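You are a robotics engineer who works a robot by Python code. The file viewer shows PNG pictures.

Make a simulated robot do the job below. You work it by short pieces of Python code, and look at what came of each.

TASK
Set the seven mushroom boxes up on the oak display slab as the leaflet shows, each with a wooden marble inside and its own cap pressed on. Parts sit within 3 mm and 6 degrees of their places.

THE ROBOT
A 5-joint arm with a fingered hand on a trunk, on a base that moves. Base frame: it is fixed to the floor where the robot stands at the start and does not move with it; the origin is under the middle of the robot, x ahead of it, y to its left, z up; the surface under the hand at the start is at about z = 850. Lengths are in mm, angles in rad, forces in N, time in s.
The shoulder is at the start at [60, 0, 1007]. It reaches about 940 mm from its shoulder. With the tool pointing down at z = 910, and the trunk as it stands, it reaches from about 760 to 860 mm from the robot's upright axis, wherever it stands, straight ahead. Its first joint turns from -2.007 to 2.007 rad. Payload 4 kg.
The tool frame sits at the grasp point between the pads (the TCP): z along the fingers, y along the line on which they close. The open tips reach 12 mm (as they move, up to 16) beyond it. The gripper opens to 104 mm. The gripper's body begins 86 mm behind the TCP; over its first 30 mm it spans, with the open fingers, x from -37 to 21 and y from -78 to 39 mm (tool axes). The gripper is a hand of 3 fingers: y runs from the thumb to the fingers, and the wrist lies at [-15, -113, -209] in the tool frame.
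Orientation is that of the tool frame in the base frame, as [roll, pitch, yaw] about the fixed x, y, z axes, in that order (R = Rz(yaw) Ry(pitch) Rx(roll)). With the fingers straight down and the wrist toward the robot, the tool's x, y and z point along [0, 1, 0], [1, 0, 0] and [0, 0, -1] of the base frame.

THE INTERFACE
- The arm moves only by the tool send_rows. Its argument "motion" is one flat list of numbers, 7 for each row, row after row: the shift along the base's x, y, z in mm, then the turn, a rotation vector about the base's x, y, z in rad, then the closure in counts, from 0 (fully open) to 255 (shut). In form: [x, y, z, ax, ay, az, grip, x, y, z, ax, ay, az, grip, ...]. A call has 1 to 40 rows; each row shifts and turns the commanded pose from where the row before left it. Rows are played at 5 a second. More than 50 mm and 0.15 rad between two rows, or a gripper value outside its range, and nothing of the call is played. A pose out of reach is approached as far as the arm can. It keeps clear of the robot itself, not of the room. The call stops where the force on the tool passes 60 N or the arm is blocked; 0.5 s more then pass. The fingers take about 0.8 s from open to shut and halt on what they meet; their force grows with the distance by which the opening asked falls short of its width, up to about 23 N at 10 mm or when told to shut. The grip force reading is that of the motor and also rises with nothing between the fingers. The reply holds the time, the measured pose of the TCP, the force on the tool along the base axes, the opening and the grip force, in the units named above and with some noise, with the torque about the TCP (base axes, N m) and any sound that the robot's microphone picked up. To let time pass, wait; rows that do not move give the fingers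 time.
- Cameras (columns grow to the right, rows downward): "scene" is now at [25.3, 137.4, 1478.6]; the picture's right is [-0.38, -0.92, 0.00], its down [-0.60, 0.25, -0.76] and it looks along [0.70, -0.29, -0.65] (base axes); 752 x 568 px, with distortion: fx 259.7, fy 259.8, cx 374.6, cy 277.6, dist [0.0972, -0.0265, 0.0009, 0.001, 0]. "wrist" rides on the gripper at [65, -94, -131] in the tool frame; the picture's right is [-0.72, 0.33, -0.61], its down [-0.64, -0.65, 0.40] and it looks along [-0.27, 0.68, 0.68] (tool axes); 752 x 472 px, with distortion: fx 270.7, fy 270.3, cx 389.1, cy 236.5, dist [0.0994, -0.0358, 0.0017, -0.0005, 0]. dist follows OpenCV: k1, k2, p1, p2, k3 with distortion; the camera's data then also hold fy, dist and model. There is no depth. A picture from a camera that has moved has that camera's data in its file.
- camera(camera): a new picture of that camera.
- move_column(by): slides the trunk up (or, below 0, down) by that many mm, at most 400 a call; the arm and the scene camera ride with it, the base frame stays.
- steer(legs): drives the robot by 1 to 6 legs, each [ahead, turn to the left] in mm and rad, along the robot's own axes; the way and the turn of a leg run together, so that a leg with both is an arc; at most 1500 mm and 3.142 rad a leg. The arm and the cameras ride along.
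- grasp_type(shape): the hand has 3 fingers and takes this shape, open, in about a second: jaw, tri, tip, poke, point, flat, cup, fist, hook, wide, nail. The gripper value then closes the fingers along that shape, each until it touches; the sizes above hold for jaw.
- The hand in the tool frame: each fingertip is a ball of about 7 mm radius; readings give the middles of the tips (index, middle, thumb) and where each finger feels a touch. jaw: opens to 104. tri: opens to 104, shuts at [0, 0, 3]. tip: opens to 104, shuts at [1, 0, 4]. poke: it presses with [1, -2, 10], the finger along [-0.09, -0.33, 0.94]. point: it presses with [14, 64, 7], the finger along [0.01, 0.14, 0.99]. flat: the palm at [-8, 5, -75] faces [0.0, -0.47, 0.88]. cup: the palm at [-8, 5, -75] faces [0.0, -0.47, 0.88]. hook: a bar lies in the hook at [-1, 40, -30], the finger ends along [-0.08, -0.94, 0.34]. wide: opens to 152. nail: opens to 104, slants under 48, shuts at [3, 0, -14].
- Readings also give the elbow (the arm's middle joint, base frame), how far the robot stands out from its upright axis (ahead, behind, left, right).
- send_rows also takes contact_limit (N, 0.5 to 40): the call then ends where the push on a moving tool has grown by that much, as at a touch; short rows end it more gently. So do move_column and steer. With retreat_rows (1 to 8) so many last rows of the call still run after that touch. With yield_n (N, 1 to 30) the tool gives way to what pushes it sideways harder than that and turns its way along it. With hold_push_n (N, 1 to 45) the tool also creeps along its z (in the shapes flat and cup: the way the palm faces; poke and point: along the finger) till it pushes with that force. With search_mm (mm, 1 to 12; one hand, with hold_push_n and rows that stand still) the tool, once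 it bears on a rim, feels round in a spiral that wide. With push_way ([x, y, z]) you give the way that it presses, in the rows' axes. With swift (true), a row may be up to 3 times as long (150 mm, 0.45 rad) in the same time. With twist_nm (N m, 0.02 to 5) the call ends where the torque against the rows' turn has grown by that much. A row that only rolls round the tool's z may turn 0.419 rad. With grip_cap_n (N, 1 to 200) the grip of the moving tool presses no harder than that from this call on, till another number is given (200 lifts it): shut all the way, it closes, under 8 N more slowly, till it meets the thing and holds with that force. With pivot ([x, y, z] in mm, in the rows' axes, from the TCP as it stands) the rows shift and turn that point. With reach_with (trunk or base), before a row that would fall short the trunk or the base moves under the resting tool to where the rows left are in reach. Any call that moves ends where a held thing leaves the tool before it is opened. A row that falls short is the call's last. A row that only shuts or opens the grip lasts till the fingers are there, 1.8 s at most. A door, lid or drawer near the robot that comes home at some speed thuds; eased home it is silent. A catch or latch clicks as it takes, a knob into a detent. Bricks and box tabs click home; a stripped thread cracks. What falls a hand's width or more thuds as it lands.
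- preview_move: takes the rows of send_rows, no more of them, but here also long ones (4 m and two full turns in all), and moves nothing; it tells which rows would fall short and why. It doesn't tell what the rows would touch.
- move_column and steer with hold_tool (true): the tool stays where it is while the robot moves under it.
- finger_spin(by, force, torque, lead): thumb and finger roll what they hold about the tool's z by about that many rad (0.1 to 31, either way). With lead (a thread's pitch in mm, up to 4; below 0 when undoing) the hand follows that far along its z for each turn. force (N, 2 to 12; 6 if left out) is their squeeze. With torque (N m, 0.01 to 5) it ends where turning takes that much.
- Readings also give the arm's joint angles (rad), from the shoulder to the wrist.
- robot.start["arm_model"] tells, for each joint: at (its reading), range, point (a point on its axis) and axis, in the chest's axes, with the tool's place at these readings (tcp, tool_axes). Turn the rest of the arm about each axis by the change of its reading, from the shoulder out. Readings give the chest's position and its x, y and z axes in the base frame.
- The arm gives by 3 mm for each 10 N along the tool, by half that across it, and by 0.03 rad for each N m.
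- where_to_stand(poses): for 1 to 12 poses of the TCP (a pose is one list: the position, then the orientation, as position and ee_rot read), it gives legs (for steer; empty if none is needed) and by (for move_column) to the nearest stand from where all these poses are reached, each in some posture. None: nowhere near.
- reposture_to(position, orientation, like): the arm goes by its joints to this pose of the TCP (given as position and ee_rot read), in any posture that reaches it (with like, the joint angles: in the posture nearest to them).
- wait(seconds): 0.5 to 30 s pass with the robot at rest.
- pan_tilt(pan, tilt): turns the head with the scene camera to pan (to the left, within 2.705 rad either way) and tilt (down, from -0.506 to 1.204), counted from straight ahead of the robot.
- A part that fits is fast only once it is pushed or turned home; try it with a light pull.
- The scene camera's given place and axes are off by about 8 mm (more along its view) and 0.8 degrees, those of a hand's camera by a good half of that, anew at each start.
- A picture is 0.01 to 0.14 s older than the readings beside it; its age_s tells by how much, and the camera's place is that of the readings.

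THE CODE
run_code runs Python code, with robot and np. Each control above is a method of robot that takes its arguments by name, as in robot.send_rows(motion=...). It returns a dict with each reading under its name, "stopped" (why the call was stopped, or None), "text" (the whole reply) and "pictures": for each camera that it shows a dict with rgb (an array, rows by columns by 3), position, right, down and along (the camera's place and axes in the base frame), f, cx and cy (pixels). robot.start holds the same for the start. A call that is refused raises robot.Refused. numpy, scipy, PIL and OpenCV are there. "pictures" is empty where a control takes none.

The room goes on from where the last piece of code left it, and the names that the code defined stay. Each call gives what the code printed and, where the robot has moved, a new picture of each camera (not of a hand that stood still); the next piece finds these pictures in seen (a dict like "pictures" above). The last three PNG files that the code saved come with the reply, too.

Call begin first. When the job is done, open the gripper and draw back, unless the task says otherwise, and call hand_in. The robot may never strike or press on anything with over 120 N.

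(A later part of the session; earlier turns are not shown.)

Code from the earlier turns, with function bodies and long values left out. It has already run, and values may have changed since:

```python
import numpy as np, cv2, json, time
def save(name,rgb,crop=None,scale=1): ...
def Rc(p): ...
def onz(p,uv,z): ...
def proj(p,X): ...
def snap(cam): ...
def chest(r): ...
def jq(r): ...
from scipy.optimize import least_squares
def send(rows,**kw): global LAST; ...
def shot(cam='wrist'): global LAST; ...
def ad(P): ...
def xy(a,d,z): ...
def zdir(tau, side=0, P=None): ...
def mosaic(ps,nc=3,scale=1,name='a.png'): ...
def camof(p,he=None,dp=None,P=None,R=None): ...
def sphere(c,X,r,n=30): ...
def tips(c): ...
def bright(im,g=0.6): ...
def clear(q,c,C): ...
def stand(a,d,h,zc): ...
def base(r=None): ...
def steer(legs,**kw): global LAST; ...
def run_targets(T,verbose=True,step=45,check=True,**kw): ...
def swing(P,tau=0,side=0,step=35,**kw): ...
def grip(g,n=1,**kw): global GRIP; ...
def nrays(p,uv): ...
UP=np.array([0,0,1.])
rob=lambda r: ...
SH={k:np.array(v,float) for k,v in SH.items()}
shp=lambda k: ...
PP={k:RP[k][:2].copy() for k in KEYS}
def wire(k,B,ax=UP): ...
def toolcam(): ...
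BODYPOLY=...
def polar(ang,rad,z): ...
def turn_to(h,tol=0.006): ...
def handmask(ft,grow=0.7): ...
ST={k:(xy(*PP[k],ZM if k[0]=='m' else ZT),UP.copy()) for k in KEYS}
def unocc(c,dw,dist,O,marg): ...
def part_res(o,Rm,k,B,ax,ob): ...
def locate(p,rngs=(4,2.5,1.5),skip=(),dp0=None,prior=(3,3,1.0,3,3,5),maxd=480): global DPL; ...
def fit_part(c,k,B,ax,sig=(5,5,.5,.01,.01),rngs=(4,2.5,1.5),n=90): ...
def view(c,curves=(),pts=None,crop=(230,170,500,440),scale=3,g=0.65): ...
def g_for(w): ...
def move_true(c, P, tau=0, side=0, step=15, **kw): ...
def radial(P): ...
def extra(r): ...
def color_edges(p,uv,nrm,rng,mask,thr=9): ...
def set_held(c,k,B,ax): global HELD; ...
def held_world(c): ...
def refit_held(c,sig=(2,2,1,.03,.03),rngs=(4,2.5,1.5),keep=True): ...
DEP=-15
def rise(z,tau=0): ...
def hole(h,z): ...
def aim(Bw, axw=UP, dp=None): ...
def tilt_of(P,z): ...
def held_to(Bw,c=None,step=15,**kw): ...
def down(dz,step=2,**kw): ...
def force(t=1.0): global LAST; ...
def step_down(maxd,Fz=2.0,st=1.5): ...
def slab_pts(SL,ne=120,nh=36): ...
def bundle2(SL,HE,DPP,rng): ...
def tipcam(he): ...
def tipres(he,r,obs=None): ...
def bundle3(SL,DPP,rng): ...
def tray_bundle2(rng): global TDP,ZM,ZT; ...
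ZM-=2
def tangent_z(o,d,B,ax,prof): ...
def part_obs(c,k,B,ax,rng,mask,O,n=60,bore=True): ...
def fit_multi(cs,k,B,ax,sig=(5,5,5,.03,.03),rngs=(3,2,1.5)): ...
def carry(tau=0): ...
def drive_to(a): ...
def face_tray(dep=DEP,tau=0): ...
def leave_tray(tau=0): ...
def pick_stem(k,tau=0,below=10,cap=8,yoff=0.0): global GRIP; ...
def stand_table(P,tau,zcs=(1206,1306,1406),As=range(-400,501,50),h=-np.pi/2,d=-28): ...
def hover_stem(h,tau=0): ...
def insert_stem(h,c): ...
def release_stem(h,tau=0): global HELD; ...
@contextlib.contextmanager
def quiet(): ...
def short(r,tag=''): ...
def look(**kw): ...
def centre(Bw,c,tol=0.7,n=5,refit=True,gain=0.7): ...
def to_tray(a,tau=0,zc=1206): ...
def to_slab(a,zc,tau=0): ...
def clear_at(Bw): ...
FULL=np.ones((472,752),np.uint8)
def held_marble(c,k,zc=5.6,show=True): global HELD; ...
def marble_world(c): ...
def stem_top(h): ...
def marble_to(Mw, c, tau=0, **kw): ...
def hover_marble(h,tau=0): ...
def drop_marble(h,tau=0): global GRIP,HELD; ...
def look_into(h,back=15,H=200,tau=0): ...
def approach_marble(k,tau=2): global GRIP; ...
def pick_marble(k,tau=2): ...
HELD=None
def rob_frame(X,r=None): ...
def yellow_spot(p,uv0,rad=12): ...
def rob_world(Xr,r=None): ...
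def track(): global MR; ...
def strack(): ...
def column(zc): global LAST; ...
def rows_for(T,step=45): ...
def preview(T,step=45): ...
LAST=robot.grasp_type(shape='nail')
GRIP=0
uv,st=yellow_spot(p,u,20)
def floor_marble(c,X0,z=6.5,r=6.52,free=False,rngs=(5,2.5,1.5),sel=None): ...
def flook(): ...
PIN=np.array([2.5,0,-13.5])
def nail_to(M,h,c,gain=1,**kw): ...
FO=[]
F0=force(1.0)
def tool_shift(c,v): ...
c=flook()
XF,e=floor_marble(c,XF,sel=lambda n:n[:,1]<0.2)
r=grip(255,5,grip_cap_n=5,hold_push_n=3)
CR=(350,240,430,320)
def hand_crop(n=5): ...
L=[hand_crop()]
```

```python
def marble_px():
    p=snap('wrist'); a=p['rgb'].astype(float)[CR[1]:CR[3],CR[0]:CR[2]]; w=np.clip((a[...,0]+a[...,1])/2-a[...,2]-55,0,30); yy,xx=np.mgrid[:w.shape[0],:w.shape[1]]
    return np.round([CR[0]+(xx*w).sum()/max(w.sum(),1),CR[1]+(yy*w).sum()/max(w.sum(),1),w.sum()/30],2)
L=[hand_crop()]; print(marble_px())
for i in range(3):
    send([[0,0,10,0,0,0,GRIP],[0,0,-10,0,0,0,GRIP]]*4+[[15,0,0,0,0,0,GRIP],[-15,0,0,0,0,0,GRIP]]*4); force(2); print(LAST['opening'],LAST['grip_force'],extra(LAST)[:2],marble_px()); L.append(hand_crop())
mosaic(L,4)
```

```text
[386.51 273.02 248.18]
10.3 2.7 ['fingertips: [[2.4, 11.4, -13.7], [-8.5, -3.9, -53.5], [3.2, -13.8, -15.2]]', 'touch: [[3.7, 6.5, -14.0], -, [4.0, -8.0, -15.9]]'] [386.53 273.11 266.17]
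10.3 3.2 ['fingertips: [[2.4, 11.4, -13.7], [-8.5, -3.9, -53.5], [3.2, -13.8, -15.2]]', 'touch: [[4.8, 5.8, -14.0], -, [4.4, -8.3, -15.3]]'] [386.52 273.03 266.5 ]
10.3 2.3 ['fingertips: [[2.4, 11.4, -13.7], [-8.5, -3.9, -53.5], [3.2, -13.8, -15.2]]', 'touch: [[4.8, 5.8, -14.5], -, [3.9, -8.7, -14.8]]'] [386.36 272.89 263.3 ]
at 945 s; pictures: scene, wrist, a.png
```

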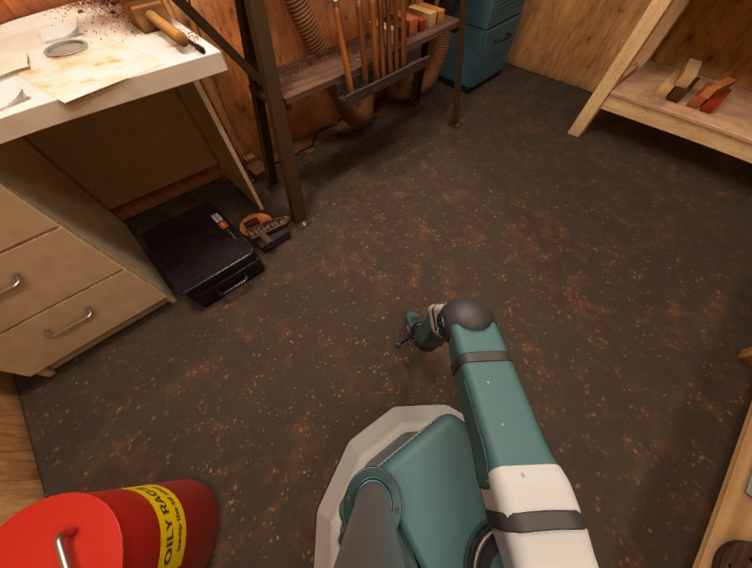

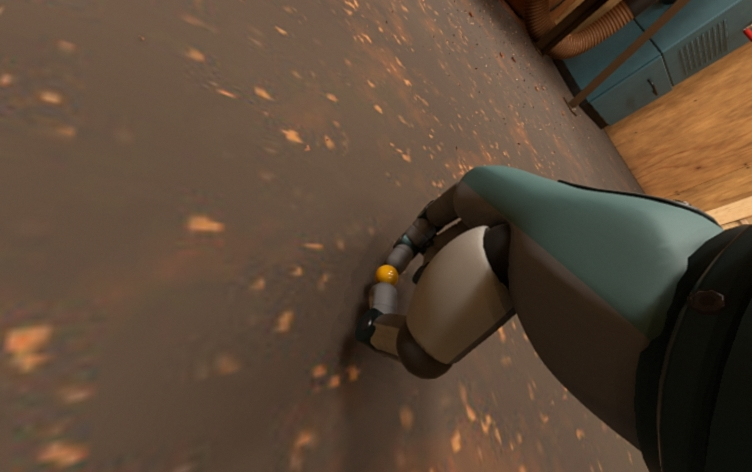

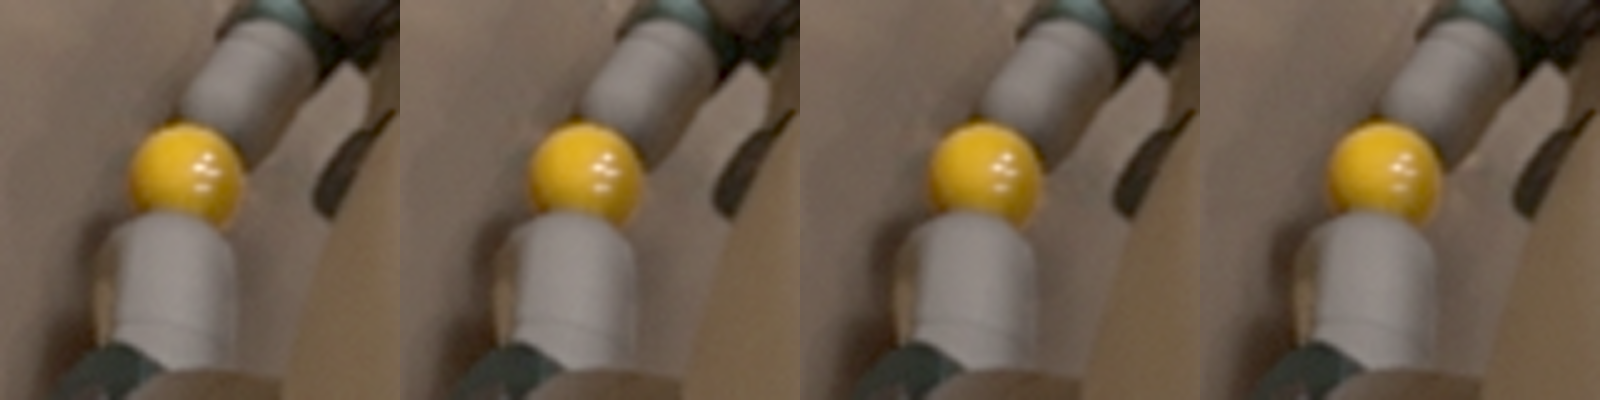

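```python
_hm_tri=handmask
def handmask(ft,grow=0.7):
    ft=np.array(ft,float)
    if ft[2,2]>-8: return _hm_tri(ft,grow)
    c=toolcam(); m=np.ones((472,752),np.uint8); cv2.fillPoly(m,[BODYPOLY.astype(np.int32)],0)
    def hull(*S):
        uv=np.vstack([proj(c,sphere(c,X,r+grow,24)) for X,r in S]); cv2.fillConvexPoly(m,cv2.convexHull(np.round(uv).astype(np.int32)),0)
    t=ft[0]; k1=t+[0,17,-11]; k2=np.array([2,0.5*t[1]+36,-50]); hull((t,7.5),(k1,9)); hull((k1,9),(k2,11)); hull((k2,11),((-3,33,-75),13)); hull((t,7),((-9,10,-35),10))
    t=ft[2]; k1=t+[-1,-20,-5]; k2=np.array([-2,0.5*t[1]-36,-52]); hull((t,8),(k1,10)); hull((k1,11.5)); hull((k1,10),(k2,11)); hull((k2,13),((-3,-40,-80),17))
    return m
def held_marble(c,k,zc=None):
    global HELD
    ft=np.array(c['m']['fingertips']); zc=(ft[0,2]+ft[2,2])/2+0.3 if zc is None else zc
    M=np.array([3.5,(ft[0,1]+ft[2,1])/2,zc]); r=SH['m'][0]; tc=toolcam(); q=dict(tc); q['rgb']=c['rgb']; q.pop('cf',None)
    a=c['rgb'].astype(float); u=proj(tc,M)[0].round().astype(int); w=a[u[1]-6:u[1]+3,u[0]-4:u[0]+5].reshape(-1,3); yel=np.mean((w[:,0]-w[:,2]>0.6*w[:,0])&(w[:,1]>0.55*w[:,0]))
    if yel<0.4: print('  marble not seen',yel); return None
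    for rng in (4,2.5,1.5):
        X=sphere(tc,M,r,60); uv=proj(tc,X); n=uv-proj(tc,M); n/=np.linalg.norm(n,axis=1)[:,None]
        e,ok=color_edges(q,uv,n,rng,FULL); ok&=n[:,1]<0.35
        d=nrays(tc,e[ok])@Rc(tc).T
        def f(x):
            v=x[:3]-tc['position']; return np.r_[rob((np.linalg.norm(v-(d@v)[:,None]*d,axis=1)-x[3])/.3),(x[2]-zc)/.1,(x[3]-r)/.1]
        o=least_squares(f,np.r_[M,r]); M=o.x[:3]
    ST.pop(k,None); HELD=(k,M+[0,0,r],np.array([0,0,-1.]))
    print('  marble in tool',M.round(1),'tips mid',((ft[0]+ft[2])/2).round(1),ok.sum(),np.sqrt(np.mean(o.fun**2)).round(2))
    c['mv']=view(q,[sphere(tc,M,r)],e[ok],(330,220,450,340),6); return M
c=flook(); held_marble(c,'m0')
def chk(): print('   open',LAST['opening'],'gf',LAST['grip_force'],marble_px(),[l for l in extra(LAST) if 'heard' in l]); assert LAST['opening']>7
with quiet(): rise(505)
chk(); column(1306); chk()
with quiet(): swing(polar(0.3,560,1230),0,step=25)
steer([[0,-base()[2]]]); chk()
steer([[DEP-base()[1],0]]); chk()
with quiet(): swing(polar(np.pi/4,620,1230),0,step=25)
turn_to(-np.pi/2,0.02)
with quiet(): swing(polar(np.pi/2,620,1230),0,step=25)
chk(); robot.pan_tilt(pan=1.2,tilt=0.9)
c=look(); held_marble(c,'m0'); mm=cv2.resize(c['mask'][170:440,230:500],None,fx=3,fy=3,interpolation=cv2.INTER_NEAREST); im=view(c,[],c['pts']); cv2.drawContours(im,cv2.findContours(1-mm,cv2.RETR_LIST,cv2.CHAIN_APPROX_NONE)[0],-1,(0,255,0),1); save('a.png',im)
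```

```text
marble in tool [  4.7   0.4 -14.2] tips mid [  2.8  -1.2 -14.4] 35 0.15
   open 8.8 gf 2.9 [385.98 273.96 340.98] []
column [179.5, -790.5, 981.1] [-338.2, -552.1, 904.2] 
column [179.1, -789.8, 1306.2] [-336.4, -552.9, 1229.4] 
   open 8.5 gf 3.5 [384.92 274.1  366.33] []
steer [[0.0, -1.381]] -> [803.331, -85.823, -0.02]  [697.0, -448.9, 1229.0] 967.7
   open 7.9 gf 3.3 [390.45 267.32 602.07] []
steer [[70.823, 0.0]] -> [805.2, -16.171, -0.016]  [764.2, -426.5, 1229.7] 969.0
   open 7.9 gf 2.8 [ 385.66  268.33 1858.28] []
steer [[0.0, -1.555]] -> [807.956, -15.53, -1.576]  [820.5, -1102.8, 1228.3] 976.1
   open 7.7 gf 2.8 [ 382.79  262.35 1026.67] []
  look [870.1, 603.8, 1229.7] dp [0.0, 0.0, 0.0] (0, 0.0) F [0.24, 0.13, 0.19]
  marble in tool [  6.2  -0.9 -14.8] tips mid [  2.6  -1.5 -15.1] 36 0.19
at 982 s; pictures: scene, wrist, a.png
```

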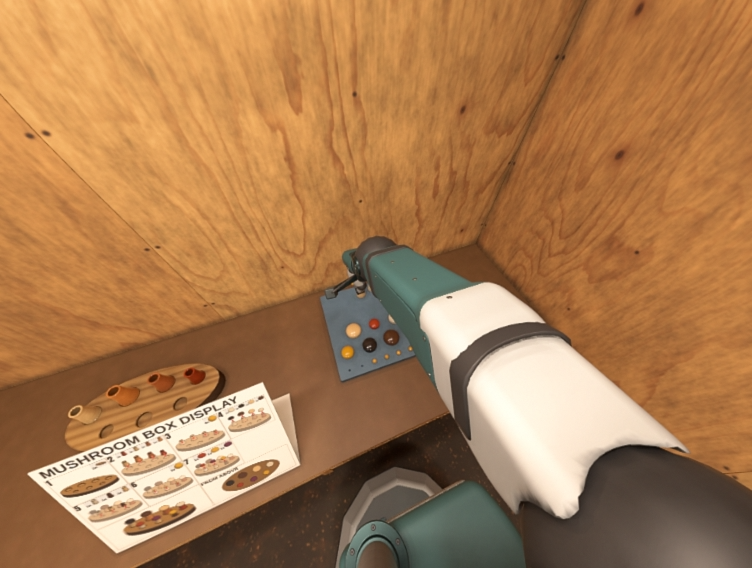

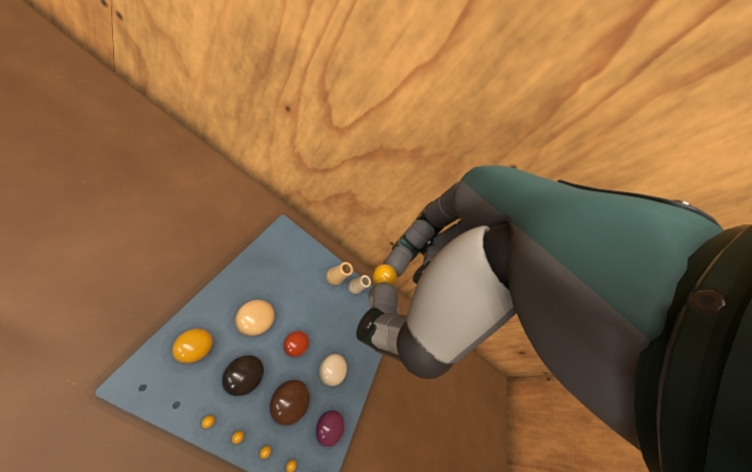

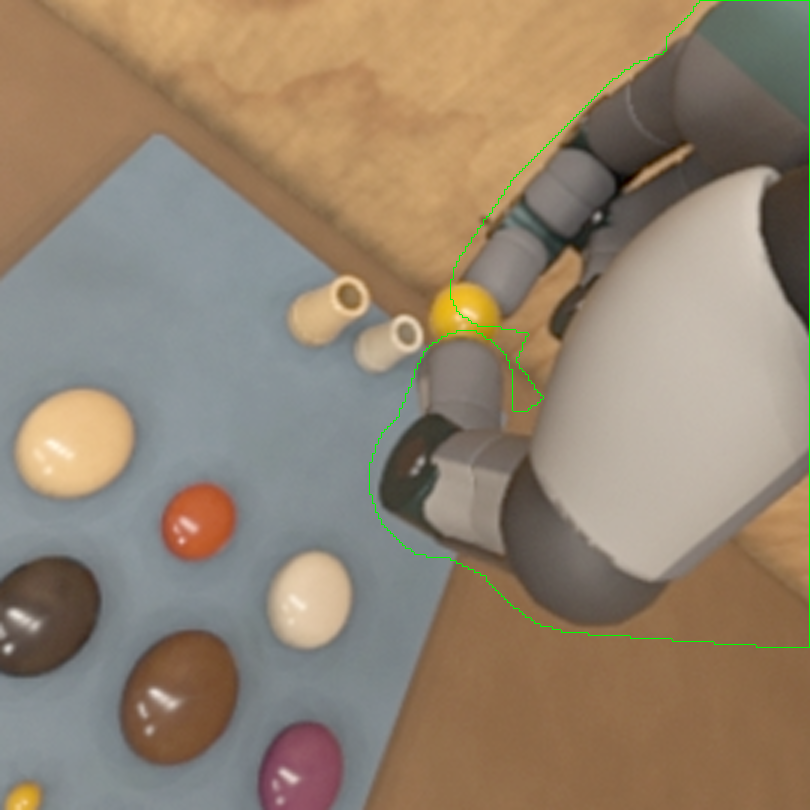

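```python
D1=xy(*PP['m1'],ZM+6.5)
marble_to(D1+UP*9,None,0,step=25); print(LAST['opening'])
c=look(); M=held_marble(c,'m0'); print(ad(marble_world(c)-D1))
for i in range(3):
    marble_to(D1+UP*2.5,c,0,step=5,verbose=False); c=look(); M=held_marble(c,'m0'); e=marble_world(c)-D1; print(ad(e),LAST['opening'])
    if np.linalg.norm(e[:2])<1.0: break
save('a.png',c['mv'])
```

```text
[cl 162] ad[849.7, 525.7, 869.6] t 985.8 z 869.6 F [-1.6, -0.3, 0.9] open 7.7 gf 3.0  
7.7
  look [849.7, 527.0, 869.1] dp [0.9, 0.5, -0.7] (142, 0.28) F [-0.35, -0.22, 0.17]
  marble in tool [  6.5  -0.9 -14.8] tips mid [  2.6  -1.5 -15.1] 36 0.25
[-1.57 -3.    9.35]
  look [851.6, 531.4, 862.8] dp [-0.1, 1.2, 0.1] (129, 0.27) F [-0.28, 0.06, -0.16]
  marble in tool [  6.5  -0.9 -14.8] tips mid [  2.6  -1.5 -15.1] 36 0.24
[0.26 1.43 2.95] 7.7
  look [851.1, 530.8, 862.6] dp [-0.0, -0.1, 0.7] (133, 0.29) F [-0.14, 0.29, 0.35]
  marble in tool [  6.5  -0.9 -14.8] tips mid [  2.6  -1.5 -15.1] 36 0.24
[-0.2   0.75  2.76] 7.7
at 988 s; pictures: scene, wrist, a.png
```

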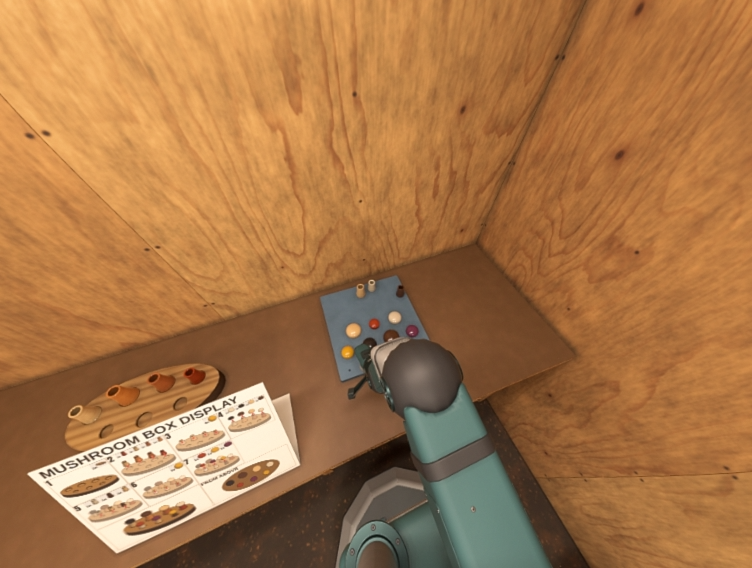

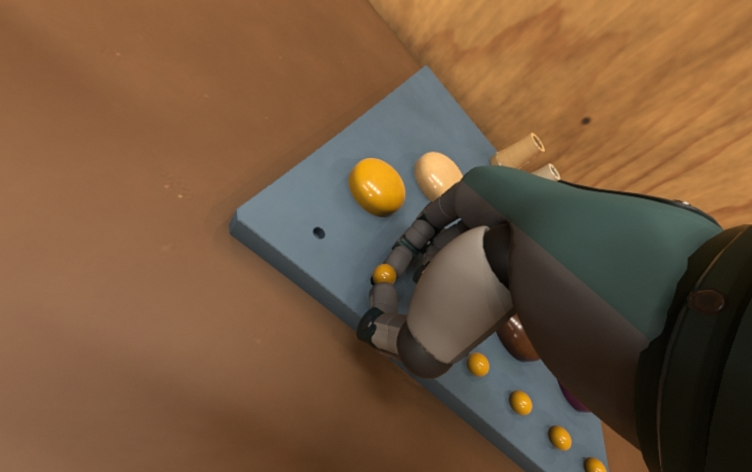

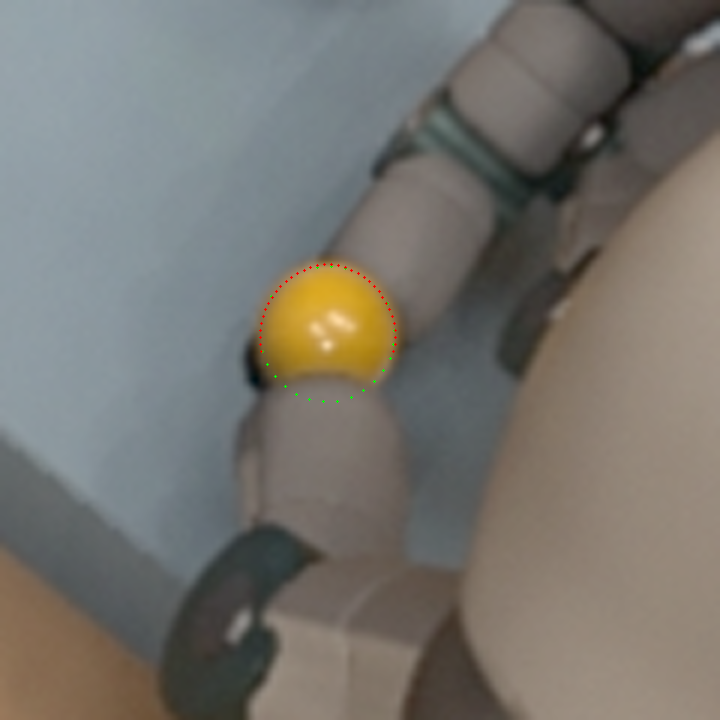

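```python
F0=force(0.8)
for i in range(5):
    send([[0,0,-1,0,0,0,GRIP]]); F=force(0.6)-F0; print(LAST['position'],F,extra(LAST)[:2])
    if F[2]>0.9: break
for g in (232,222,210,g_for(24)): r=grip(g,2); print(g,r['opening'],r['grip_force'])
HELD=None; send([[0,0,2.5,0,0,0,GRIP]])
c=look(); Mf,e=floor_marble(c,D1,z=ZM+6.5,sel=lambda n:n[:,1]<0.2); print(ad(Mf-D1),'in tool',c['R'].T@(Mf-c['P']),LAST['fingertips'])
ST['m1']=(Mf-UP*6.5,UP.copy())
save('a.png',view(c,[sphere(c,Mf,6.5)]+[sphere(c,t,7) for t in tips(c)],e,(310,220,450,380),6))
```

```text
[778.2, -633.8, 861.0] [-0.15 -0.87  0.27] ['fingertips: [[3.6, 9.9, -14.5], [-9.7, -2.9, -54.5], [1.7, -12.8, -15.7]]', 'touch: [[4.6, 7.2, -12.4], -, [4.8, -7.0, -14.1]]']
[778.1, -634.0, 861.1] [ 0.26 -1.01  3.02] ['fingertips: [[4.3, 9.0, -14.1], [-9.3, -3.0, -55.2], [3.0, -12.7, -14.9]]', 'touch: [[5.2, 9.7, -9.7], -, [4.2, -6.5, -14.8]]']
232 9.1 0.1
222 12.6 0.0
210 18.3 0.1
197 23.1 0.1
  look [851.8, 531.0, 862.9] dp [0.0, 0.2, 1.0] (137, 0.31) F [0.06, -0.09, 0.28]
[-0.14 -0.03 -0.  ] in tool [  7.19  -1.9  -11.72] [[1.7, 19.1, -13.5], [-9.3, -3.0, -48.3], [1.9, -18.4, -15.0]]
at 997 s; pictures: scene, wrist, a.png
```

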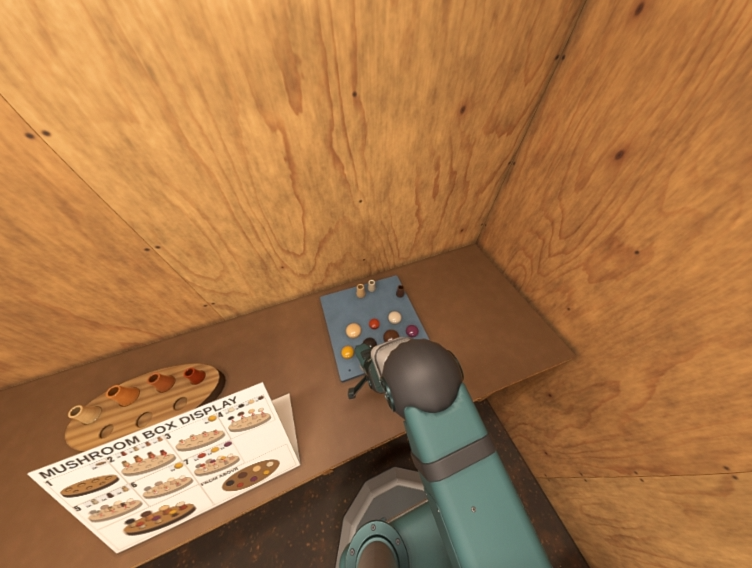

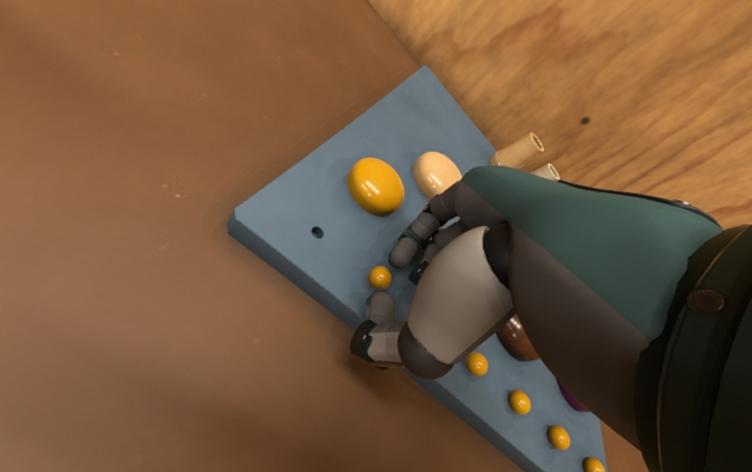

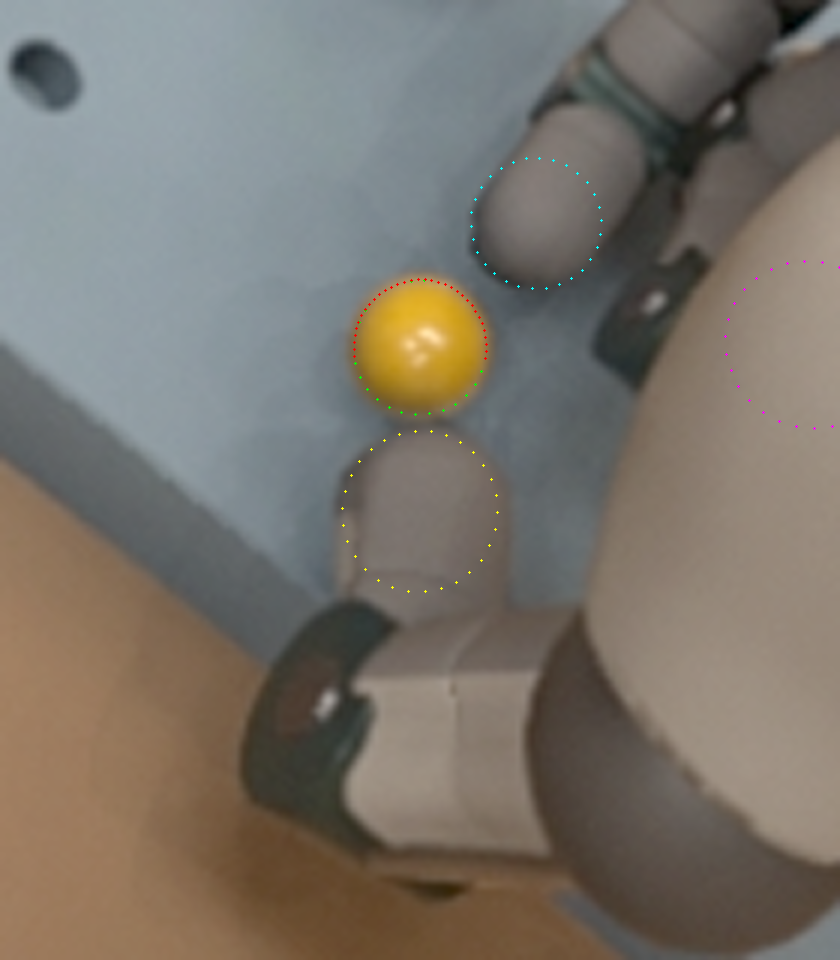

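```python
def pick_marble(k,px=2.2,first=True):
    global GRIP,HELD
    M0=ST[k][0]+UP*6.52; GRIP=g_for(22); PINl=np.array([px,-0.3,-13.5])
    def to(hh,c,gain=1,**kw):
        if c is None:
            P=M0+UP*(hh-13.5)-np.array([-radial(M0)[1],radial(M0)[0],0])*px; return swing(P,0,**kw)
        d=M0+UP*hh-(c['P']+c['R']@PINl); d[:2]*=gain; P=c['P']+d-c['dp'][:3]; return run_targets([(P,zdir(0,0,P))],**kw)
    with quiet():
        if first:
            to(50,None); c=look(); Bf,ax,q,pts=fit_part(c,k,*ST[k],sig=(5,5,.2,.001,.001)); assert np.linalg.norm((Bf-ST[k][0])[:2])<1.5 and q[0]>15
            to(15,c); c=look(); to(3.5,c,step=6)
        for i in range(7):
            c=look(); m=c['R'].T@(M0-c['P'])
            if abs(m[0]-px)<0.45 and abs(m[1]+.3)<1.0 and m[2]>-12: break
            to(3.5,c,0.7,step=6)
    print('  before',m.round(1),i)
    r=send([[0,0,0,0,0,0,GRIP]]*5,hold_push_n=3); c=look(); print('  pressed',(c['R'].T@(M0-c['P'])).round(1),extra(r)[:2])
    r=grip(255,5,grip_cap_n=5,hold_push_n=3); short(r)
    send([[0,0,4,0,0,0,GRIP]]*3); c=look(skip=(k,)); print(LAST['opening'],LAST['grip_force'],extra(LAST))
    M=held_marble(c,k); save('b.png',c['mv']); return c
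c=pick_marble('m1',first=False)
```

```text
before [ 2.  -0.5 -9.5] 2
  look [846.7, 529.7, 861.2] dp [-0.3, 1.0, 0.7] (150, 0.25) F [0.02, -0.61, 3.33]
  pressed [  2.1  -0.6 -13.5] ['fingertips: [[1.9, 17.6, -13.9], [-9.3, -3.0, -48.3], [1.9, -18.4, -15.0]]', 'touch: [[5.9, 13.8, -6.8], -, -]']
 t 1003.1 z 860.4 F [0.58, 0.21, 2.75] open 10.2 gf 5.3  
  look [846.2, 529.2, 872.1] dp [-0.3, 1.2, -0.5] (134, 0.28) F [0.19, -0.11, 0.22]
9.4 5.3 ['fingertips: [[3.0, 11.1, -13.8], [-9.8, -3.2, -55.9], [3.0, -14.3, -14.4]]', 'touch: [[2.8, 6.2, -14.3], -, [2.1, -7.8, -14.2]]']
  marble in tool [  2.1  -0.3 -13.8] tips mid [  3.   -1.6 -14.1] 37 0.29
at 1005 s; pictures: scene, wrist, b.png
```

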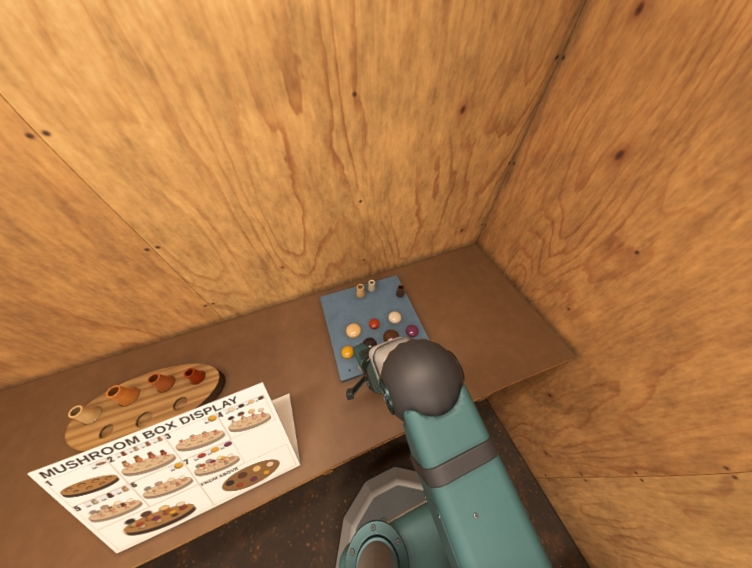

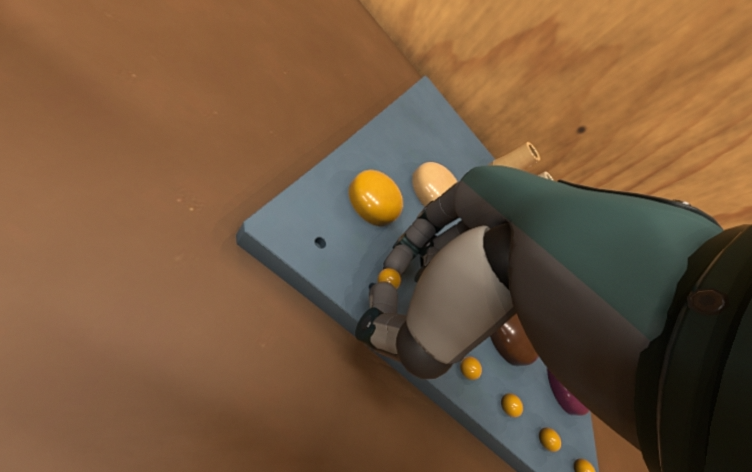

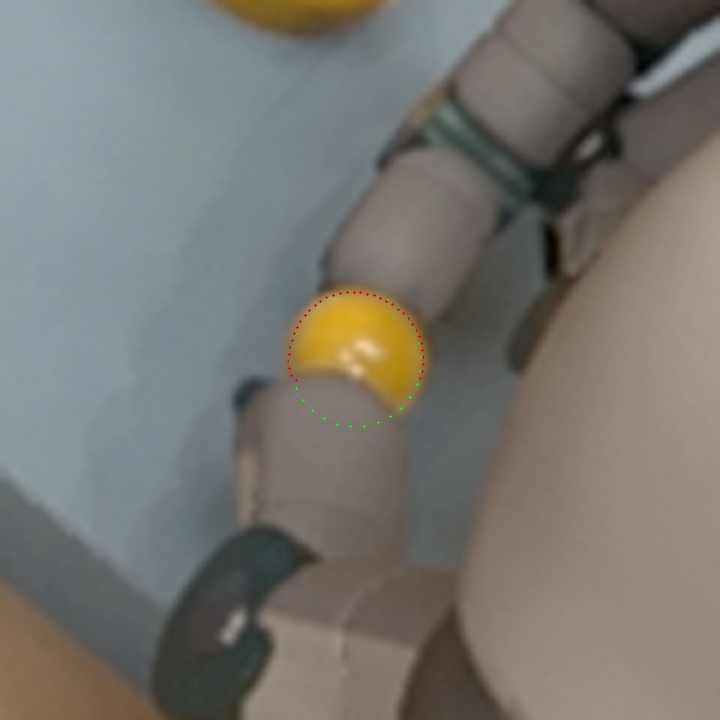

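```python
def lane_clear():
    b=base(); out=1e9
    for a in (100,250,400,550):
        c_,C_=stand(a,min(b[1],DEP)-15,-np.pi/2,LAST['chest position'][2]); out=min(out,clear(jq(LAST),c_,C_)[0])
    return out
def drive_to(a):
    assert LAST['position'][2]>1010 and lane_clear()>35,(LAST['position'],lane_clear())
    for it in range(8):
        b=base(); da=a-b[0]
        if abs(da)<18: break
        n=int(np.ceil(abs(da)/420)); leg=da/n
        h=-np.pi/2+np.clip(np.arctan((DEP-b[1])/(np.sign(da)*max(abs(leg),350))),-0.05,0.05)
        if abs(h-b[2])>0.008: steer([[0,h-b[2]]])
        steer([[leg,0]])
        assert not LAST['stopped'] and base()[1]<12, base()
def low_carry(tau=0,z=1030,step=20):
    P=np.array(LAST['position'])
    if P[2]<z-15: P[2]=z; run_targets([(P,zdir(tau,0,P))],step=step)
    swing(polar(np.pi/2,700-2*tau,z),tau,step=step)
def mchk(k):
    c=flook(); M=held_marble(c,k); ft=np.array(LAST['fingertips']); print('   open',LAST['opening'],'gf',LAST['grip_force']); return M
k='m1'
with quiet(): low_carry()
print(lane_clear()); M=mchk(k)
assert abs(M[0]-2.9)<2
with quiet(): drive_to(170)
print(base()); M=mchk(k)
def hover_marble(h,tau=0):
    k=HELD[0]; T=stem_top(h)
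    with quiet(): marble_to(T+UP*60,None,tau,step=20)
    c=look(); M=held_marble(c,k); assert M is not None
    Bf,ax,q,pts=fit_part(c,'s'+h,*ST['s'+h],sig=(3,3,.2,.001,.001),rngs=(3,1.5)); print('  stem',ad(Bf-ST['s'+h][0]).round(1),q)
    with quiet(): marble_to(T+UP*22,c,tau,step=15); c=look()
    Z=T+UP*(10+14*np.sin(np.radians(tau)))
    for i in range(5):
        with quiet(): M=held_marble(c,k)
        Mw=marble_world(c); e=Mw-Z; print('   err',ad(e).round(1),M.round(1),LAST['mean force'])
        if (np.linalg.norm(e[:2])<0.9 and abs(e[2])<1.3) or i==4: break
        with quiet(): marble_to(Mw-e*(0.75 if i else 1),c,tau,step=6); c=look()
    print('  clearance',clear(jq(LAST),*chest(LAST)),extra(LAST))
    save('a.png',np.hstack([c['mv'],view(c,[wire('s'+h,*ST['s'+h]),sphere(c,marble_world(c),6.5)],None,(330,220,450,340),6)])); return c
h='B'; c=hover_marble(h)
```

```text
66.38545969798506
  marble in tool [  2.   -0.3 -13.5] tips mid [  3.7  -1.6 -13.8] 36 0.53
   open 9.4 gf 5.1
[173.52 -15.25  -1.58]
  marble in tool [  2.2  -0.5 -13.6] tips mid [  3.7  -1.6 -13.8] 35 0.33
   open 9.4 gf 4.7
  look [184.8, 701.9, 1001.3] dp [-1.0, -0.3, -0.0] (152, 0.62) F [-0.24, 0.11, 0.04]
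  marble in tool [  2.1  -0.6 -13.6] tips mid [  3.7  -1.6 -13.8] 35 0.36
  stem [0.1 0.  0. ] (72, 0.49)
   err [-0.1  0.2 12. ] [  2.2  -0.6 -13.6] [0.01, 0.42, -0.4]
   err [-0.8  0.1 -0.1] [  2.3  -0.7 -13.6] [0.17, -0.19, 0.09]
  clearance (np.float64(39.21023004995707), 'fore') ['fingertips: [[4.4, 11.1, -13.3], [-8.4, -3.6, -56.7], [3.0, -14.3, -14.4]]', 'touch: [[3.1, 5.8, -13.9], -, [3.0, -8.2, -14.1]]']
at 1020 s; pictures: scene, wrist, a.png
```

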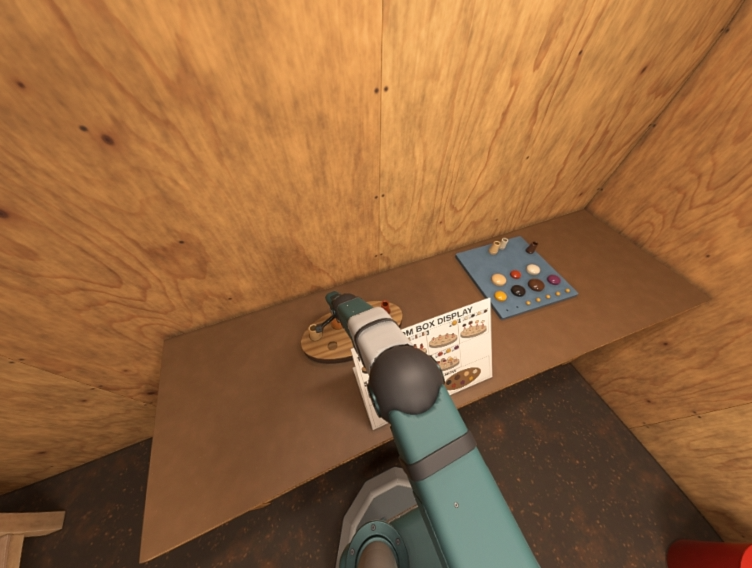

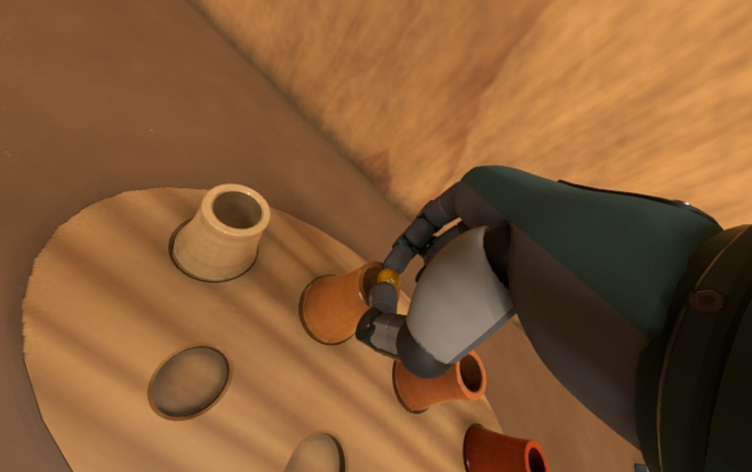

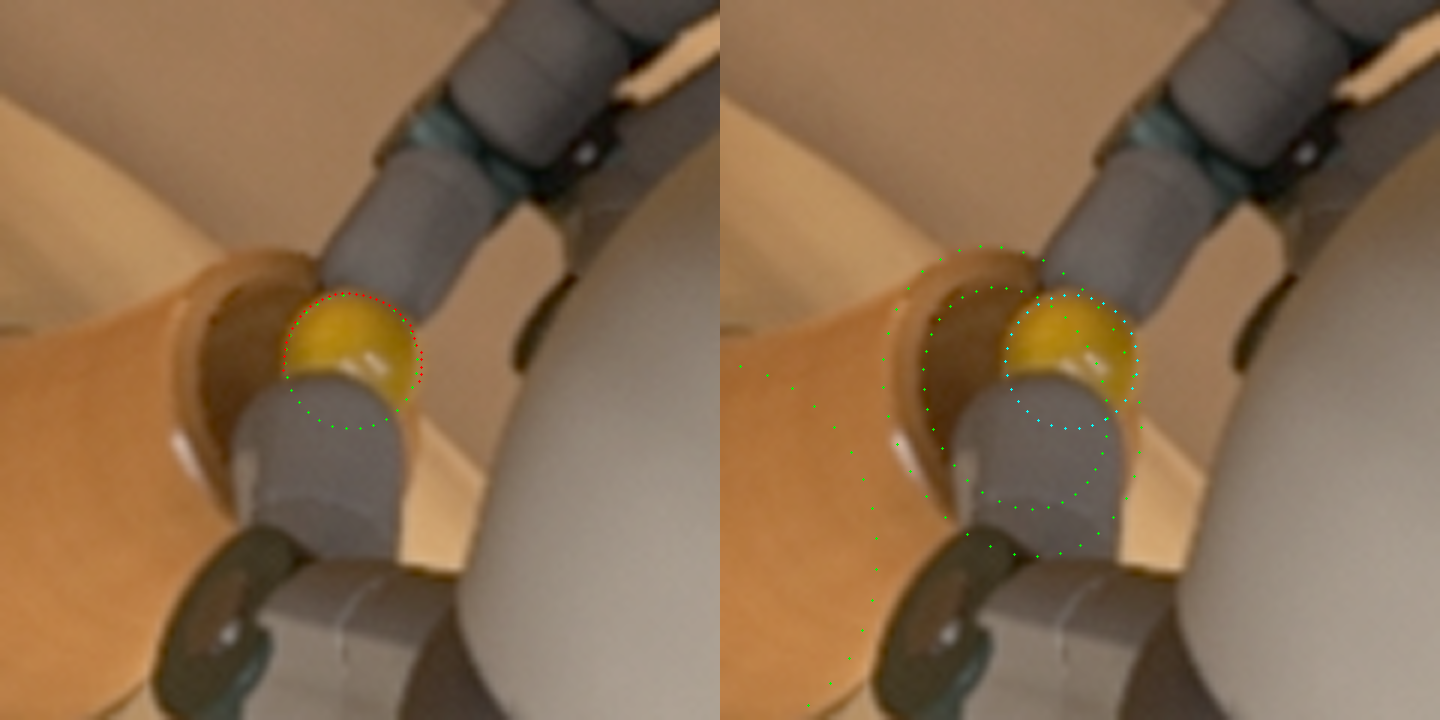

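```python
def drop_marble(h,tau=0):
    global HELD,GRIP
    send([[0,0,-1,0,0,0,GRIP]])
    for g in (232,220,208,198):
        r=grip(g,2); print(g,r['opening'],r['grip_force'],[l for l in extra(r) if 'heard' in l or 'touch' in l],r['stopped'] or '')
    HELD=None; c=look(); v=view(c,[],None,(330,220,450,340),5)
    move_true(c,c['P']+[0,0,55],tau,verbose=False); return v
v1=drop_marble(h); c,v2=look_into(h,H=205)
save('a.png',np.hstack([v1,v2[:600,:600]]))
```

```text
232 9.7 0.2 ['touch: [[2.7, 5.7, -12.8], -, [2.7, -8.0, -13.6]]'] 
220 14.2 0.0 [] 
208 18.8 0.0 [] 
198 23.0 0.0 [] 
  look [184.4, 703.1, 950.1] dp [-1.1, -0.6, -1.3] (126, 0.65) F [-0.06, -0.45, 0.44]
  look [248.9, 775.4, 1028.4] dp [-0.0, 0.4, -0.1] (63, 0.27) F [-0.22, -0.14, -0.37]
at 1027 s; pictures: scene, wrist, a.png
```

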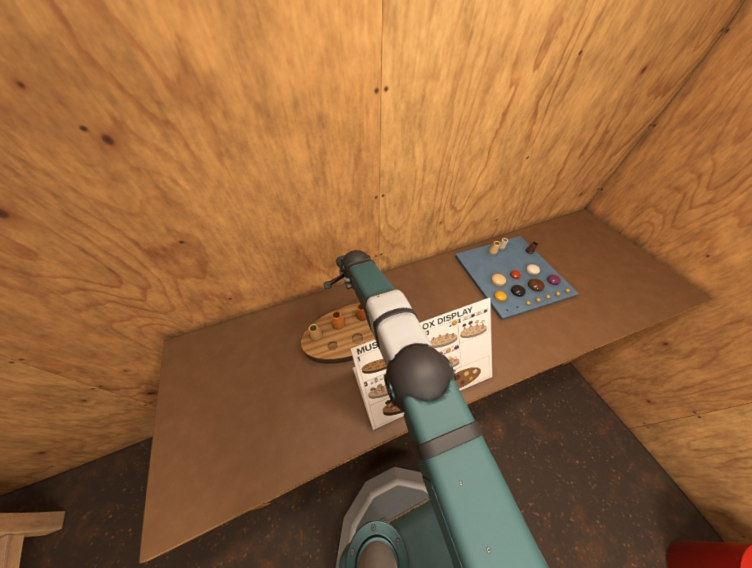

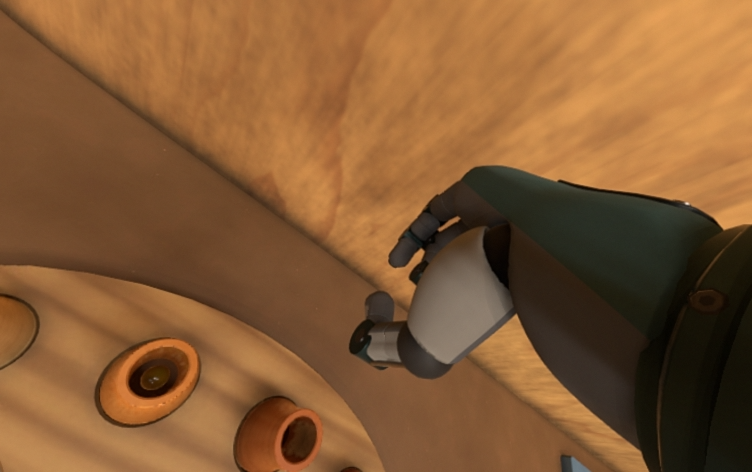

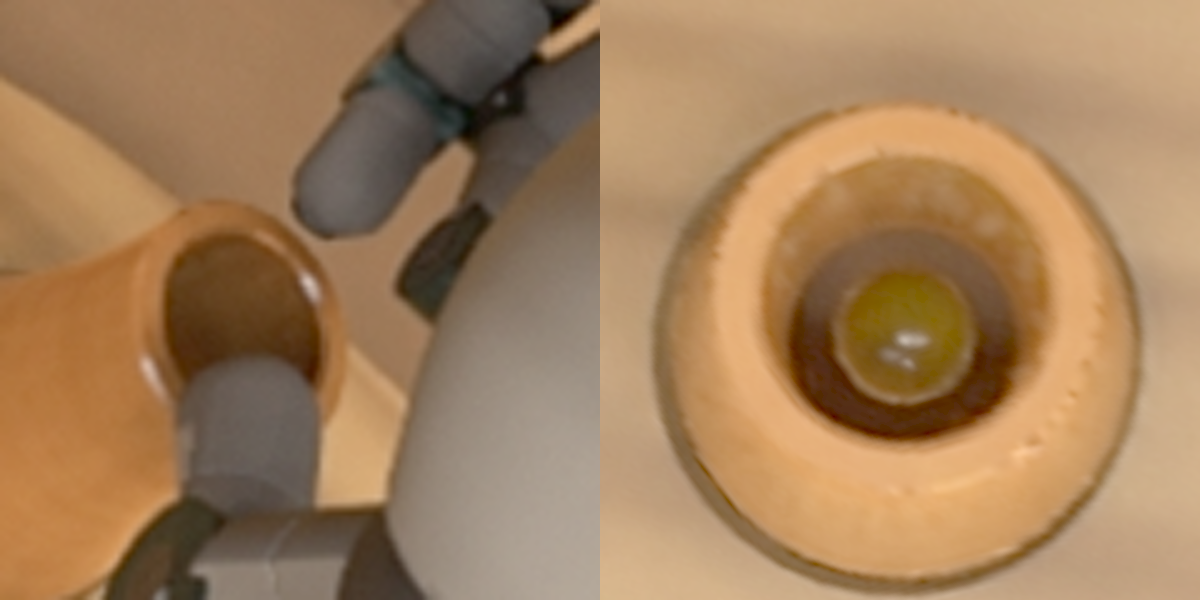

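```python
with quiet(): low_carry(); drive_to(872)
print(base()); k='m3'; c=pick_marble(k,px=2.5)
```

```text
[879.75 -14.22  -1.56]
  before [ 2.8  0.4 -9.3] 3
  look [934.9, 524.9, 861.4] dp [0.2, -0.3, 0.2] (237, 0.32) F [0.67, -0.69, 2.74]
  pressed [  2.4  -0.  -13.2] ['fingertips: [[2.4, 18.4, -14.2], [-9.0, -2.9, -49.0], [2.3, -18.6, -15.0]]', 'touch: [[6.2, 12.7, -6.6], -, -]']
 t 1044.9 z 859.9 F [0.72, 0.09, 2.4] open 10.7 gf 5.2  
  look [935.7, 525.2, 872.1] dp [-0.6, 0.1, -0.4] (220, 0.32) F [0.3, 0.09, 0.34]
10.2 5.6 ['fingertips: [[2.6, 10.6, -14.2], [-8.7, -3.1, -56.6], [1.7, -13.9, -15.0]]', 'touch: [[2.7, 5.9, -14.1], -, [2.2, -8.6, -13.9]]']
  marble in tool [  2.4  -0.6 -14.3] tips mid [  2.2  -1.7 -14.6] 37 0.24
at 1047 s; pictures: scene, wrist, b.png
```

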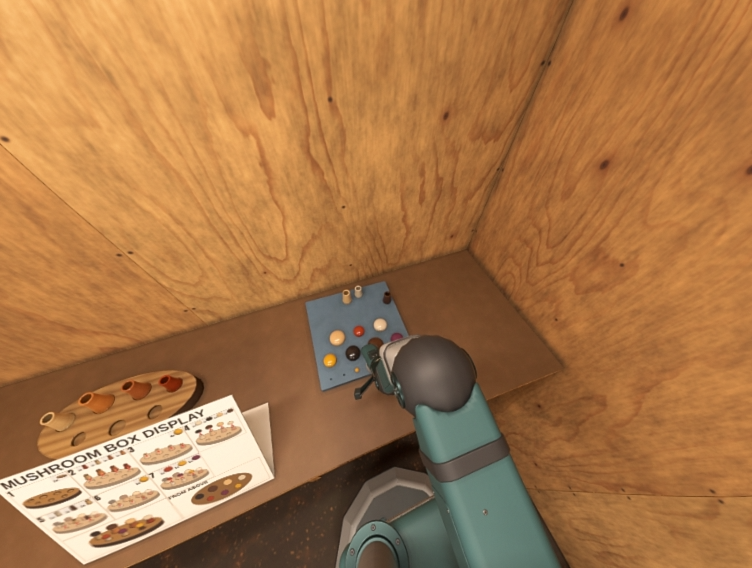

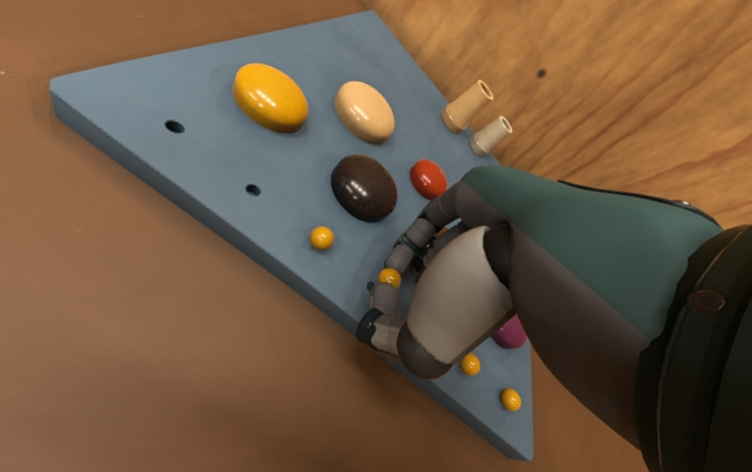

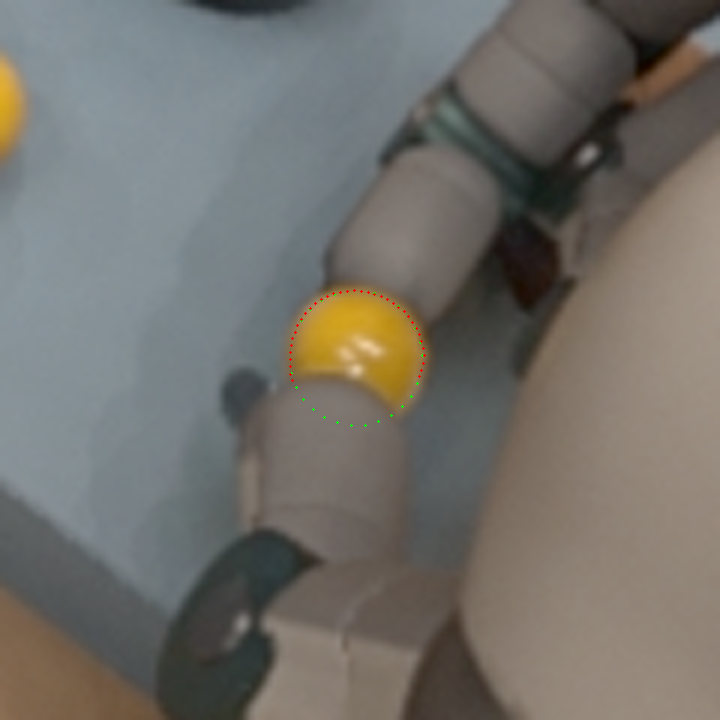

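```python
import inspect
low_carry(); mchk(k); drive_to(250); print(base()); h='C'; c=hover_marble(h)
```

```text
[cl 260] ad[934.9, 525.5, 1027.8] t 1048.6 z 1027.8 F [-0.6, -0.5, 0.5] open 10.2 gf 5.3  
[cl 248] ad[931.5, 686.7, 1030.4] t 1050.8 z 1030.4 F [0.5, -0.2, 0.0] open 9.0 gf 5.0  
  marble in tool [  2.7  -1.1 -14.1] tips mid [  3.   -1.8 -14.4] 37 0.33
   open 9.0 gf 5.0
steer [[0.0, -0.013]] -> [879.812, -10.966, -1.565]  [954.1, -666.5, 1030.4] 1052.0
steer [[-314.829, 0.0]] -> [564.662, -9.26, -1.581]  [855.3, -377.4, 1029.9] 1054.5
steer [[0.0, 0.027]] -> [569.31, -13.283, -1.552]  [851.6, -360.3, 1029.7] 1055.6
steer [[-314.662, 0.0]] -> [244.6, -16.653, -1.549]  [740.3, -57.1, 1030.9] 1058.0
[244.6  -16.65  -1.55]
  look [279.1, 703.1, 995.9] dp [0.7, -0.6, -1.7] (139, 0.59) F [-0.5, -0.36, 0.38]
  marble in tool [  3.1  -2.2 -14.4] tips mid [  2.7  -2.1 -14.6] 35 0.29
  stem [0.2 0.4 0. ] (81, 0.49)
   err [-1.7 -0.2 10.9] [  3.1  -2.3 -14.4] [-0.08, -0.15, -0.36]
   err [ 1.6  0.2 -1. ] [  2.6  -1.6 -14.1] [-0.38, 0.1, -0.44]
   err [0.1 0.2 0.4] [  2.6  -1.7 -14.1] [0.16, 0.17, 0.25]
  clearance (np.float64(35.44865051695351), 'fore') ['fingertips: [[3.1, 10.5, -14.2], [-8.7, -3.1, -56.6], [2.2, -14.1, -14.5]]', 'touch: [[2.8, 5.6, -12.3], -, [1.7, -8.2, -14.3]]']
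at 1064 s; pictures: scene, wrist, a.png
```

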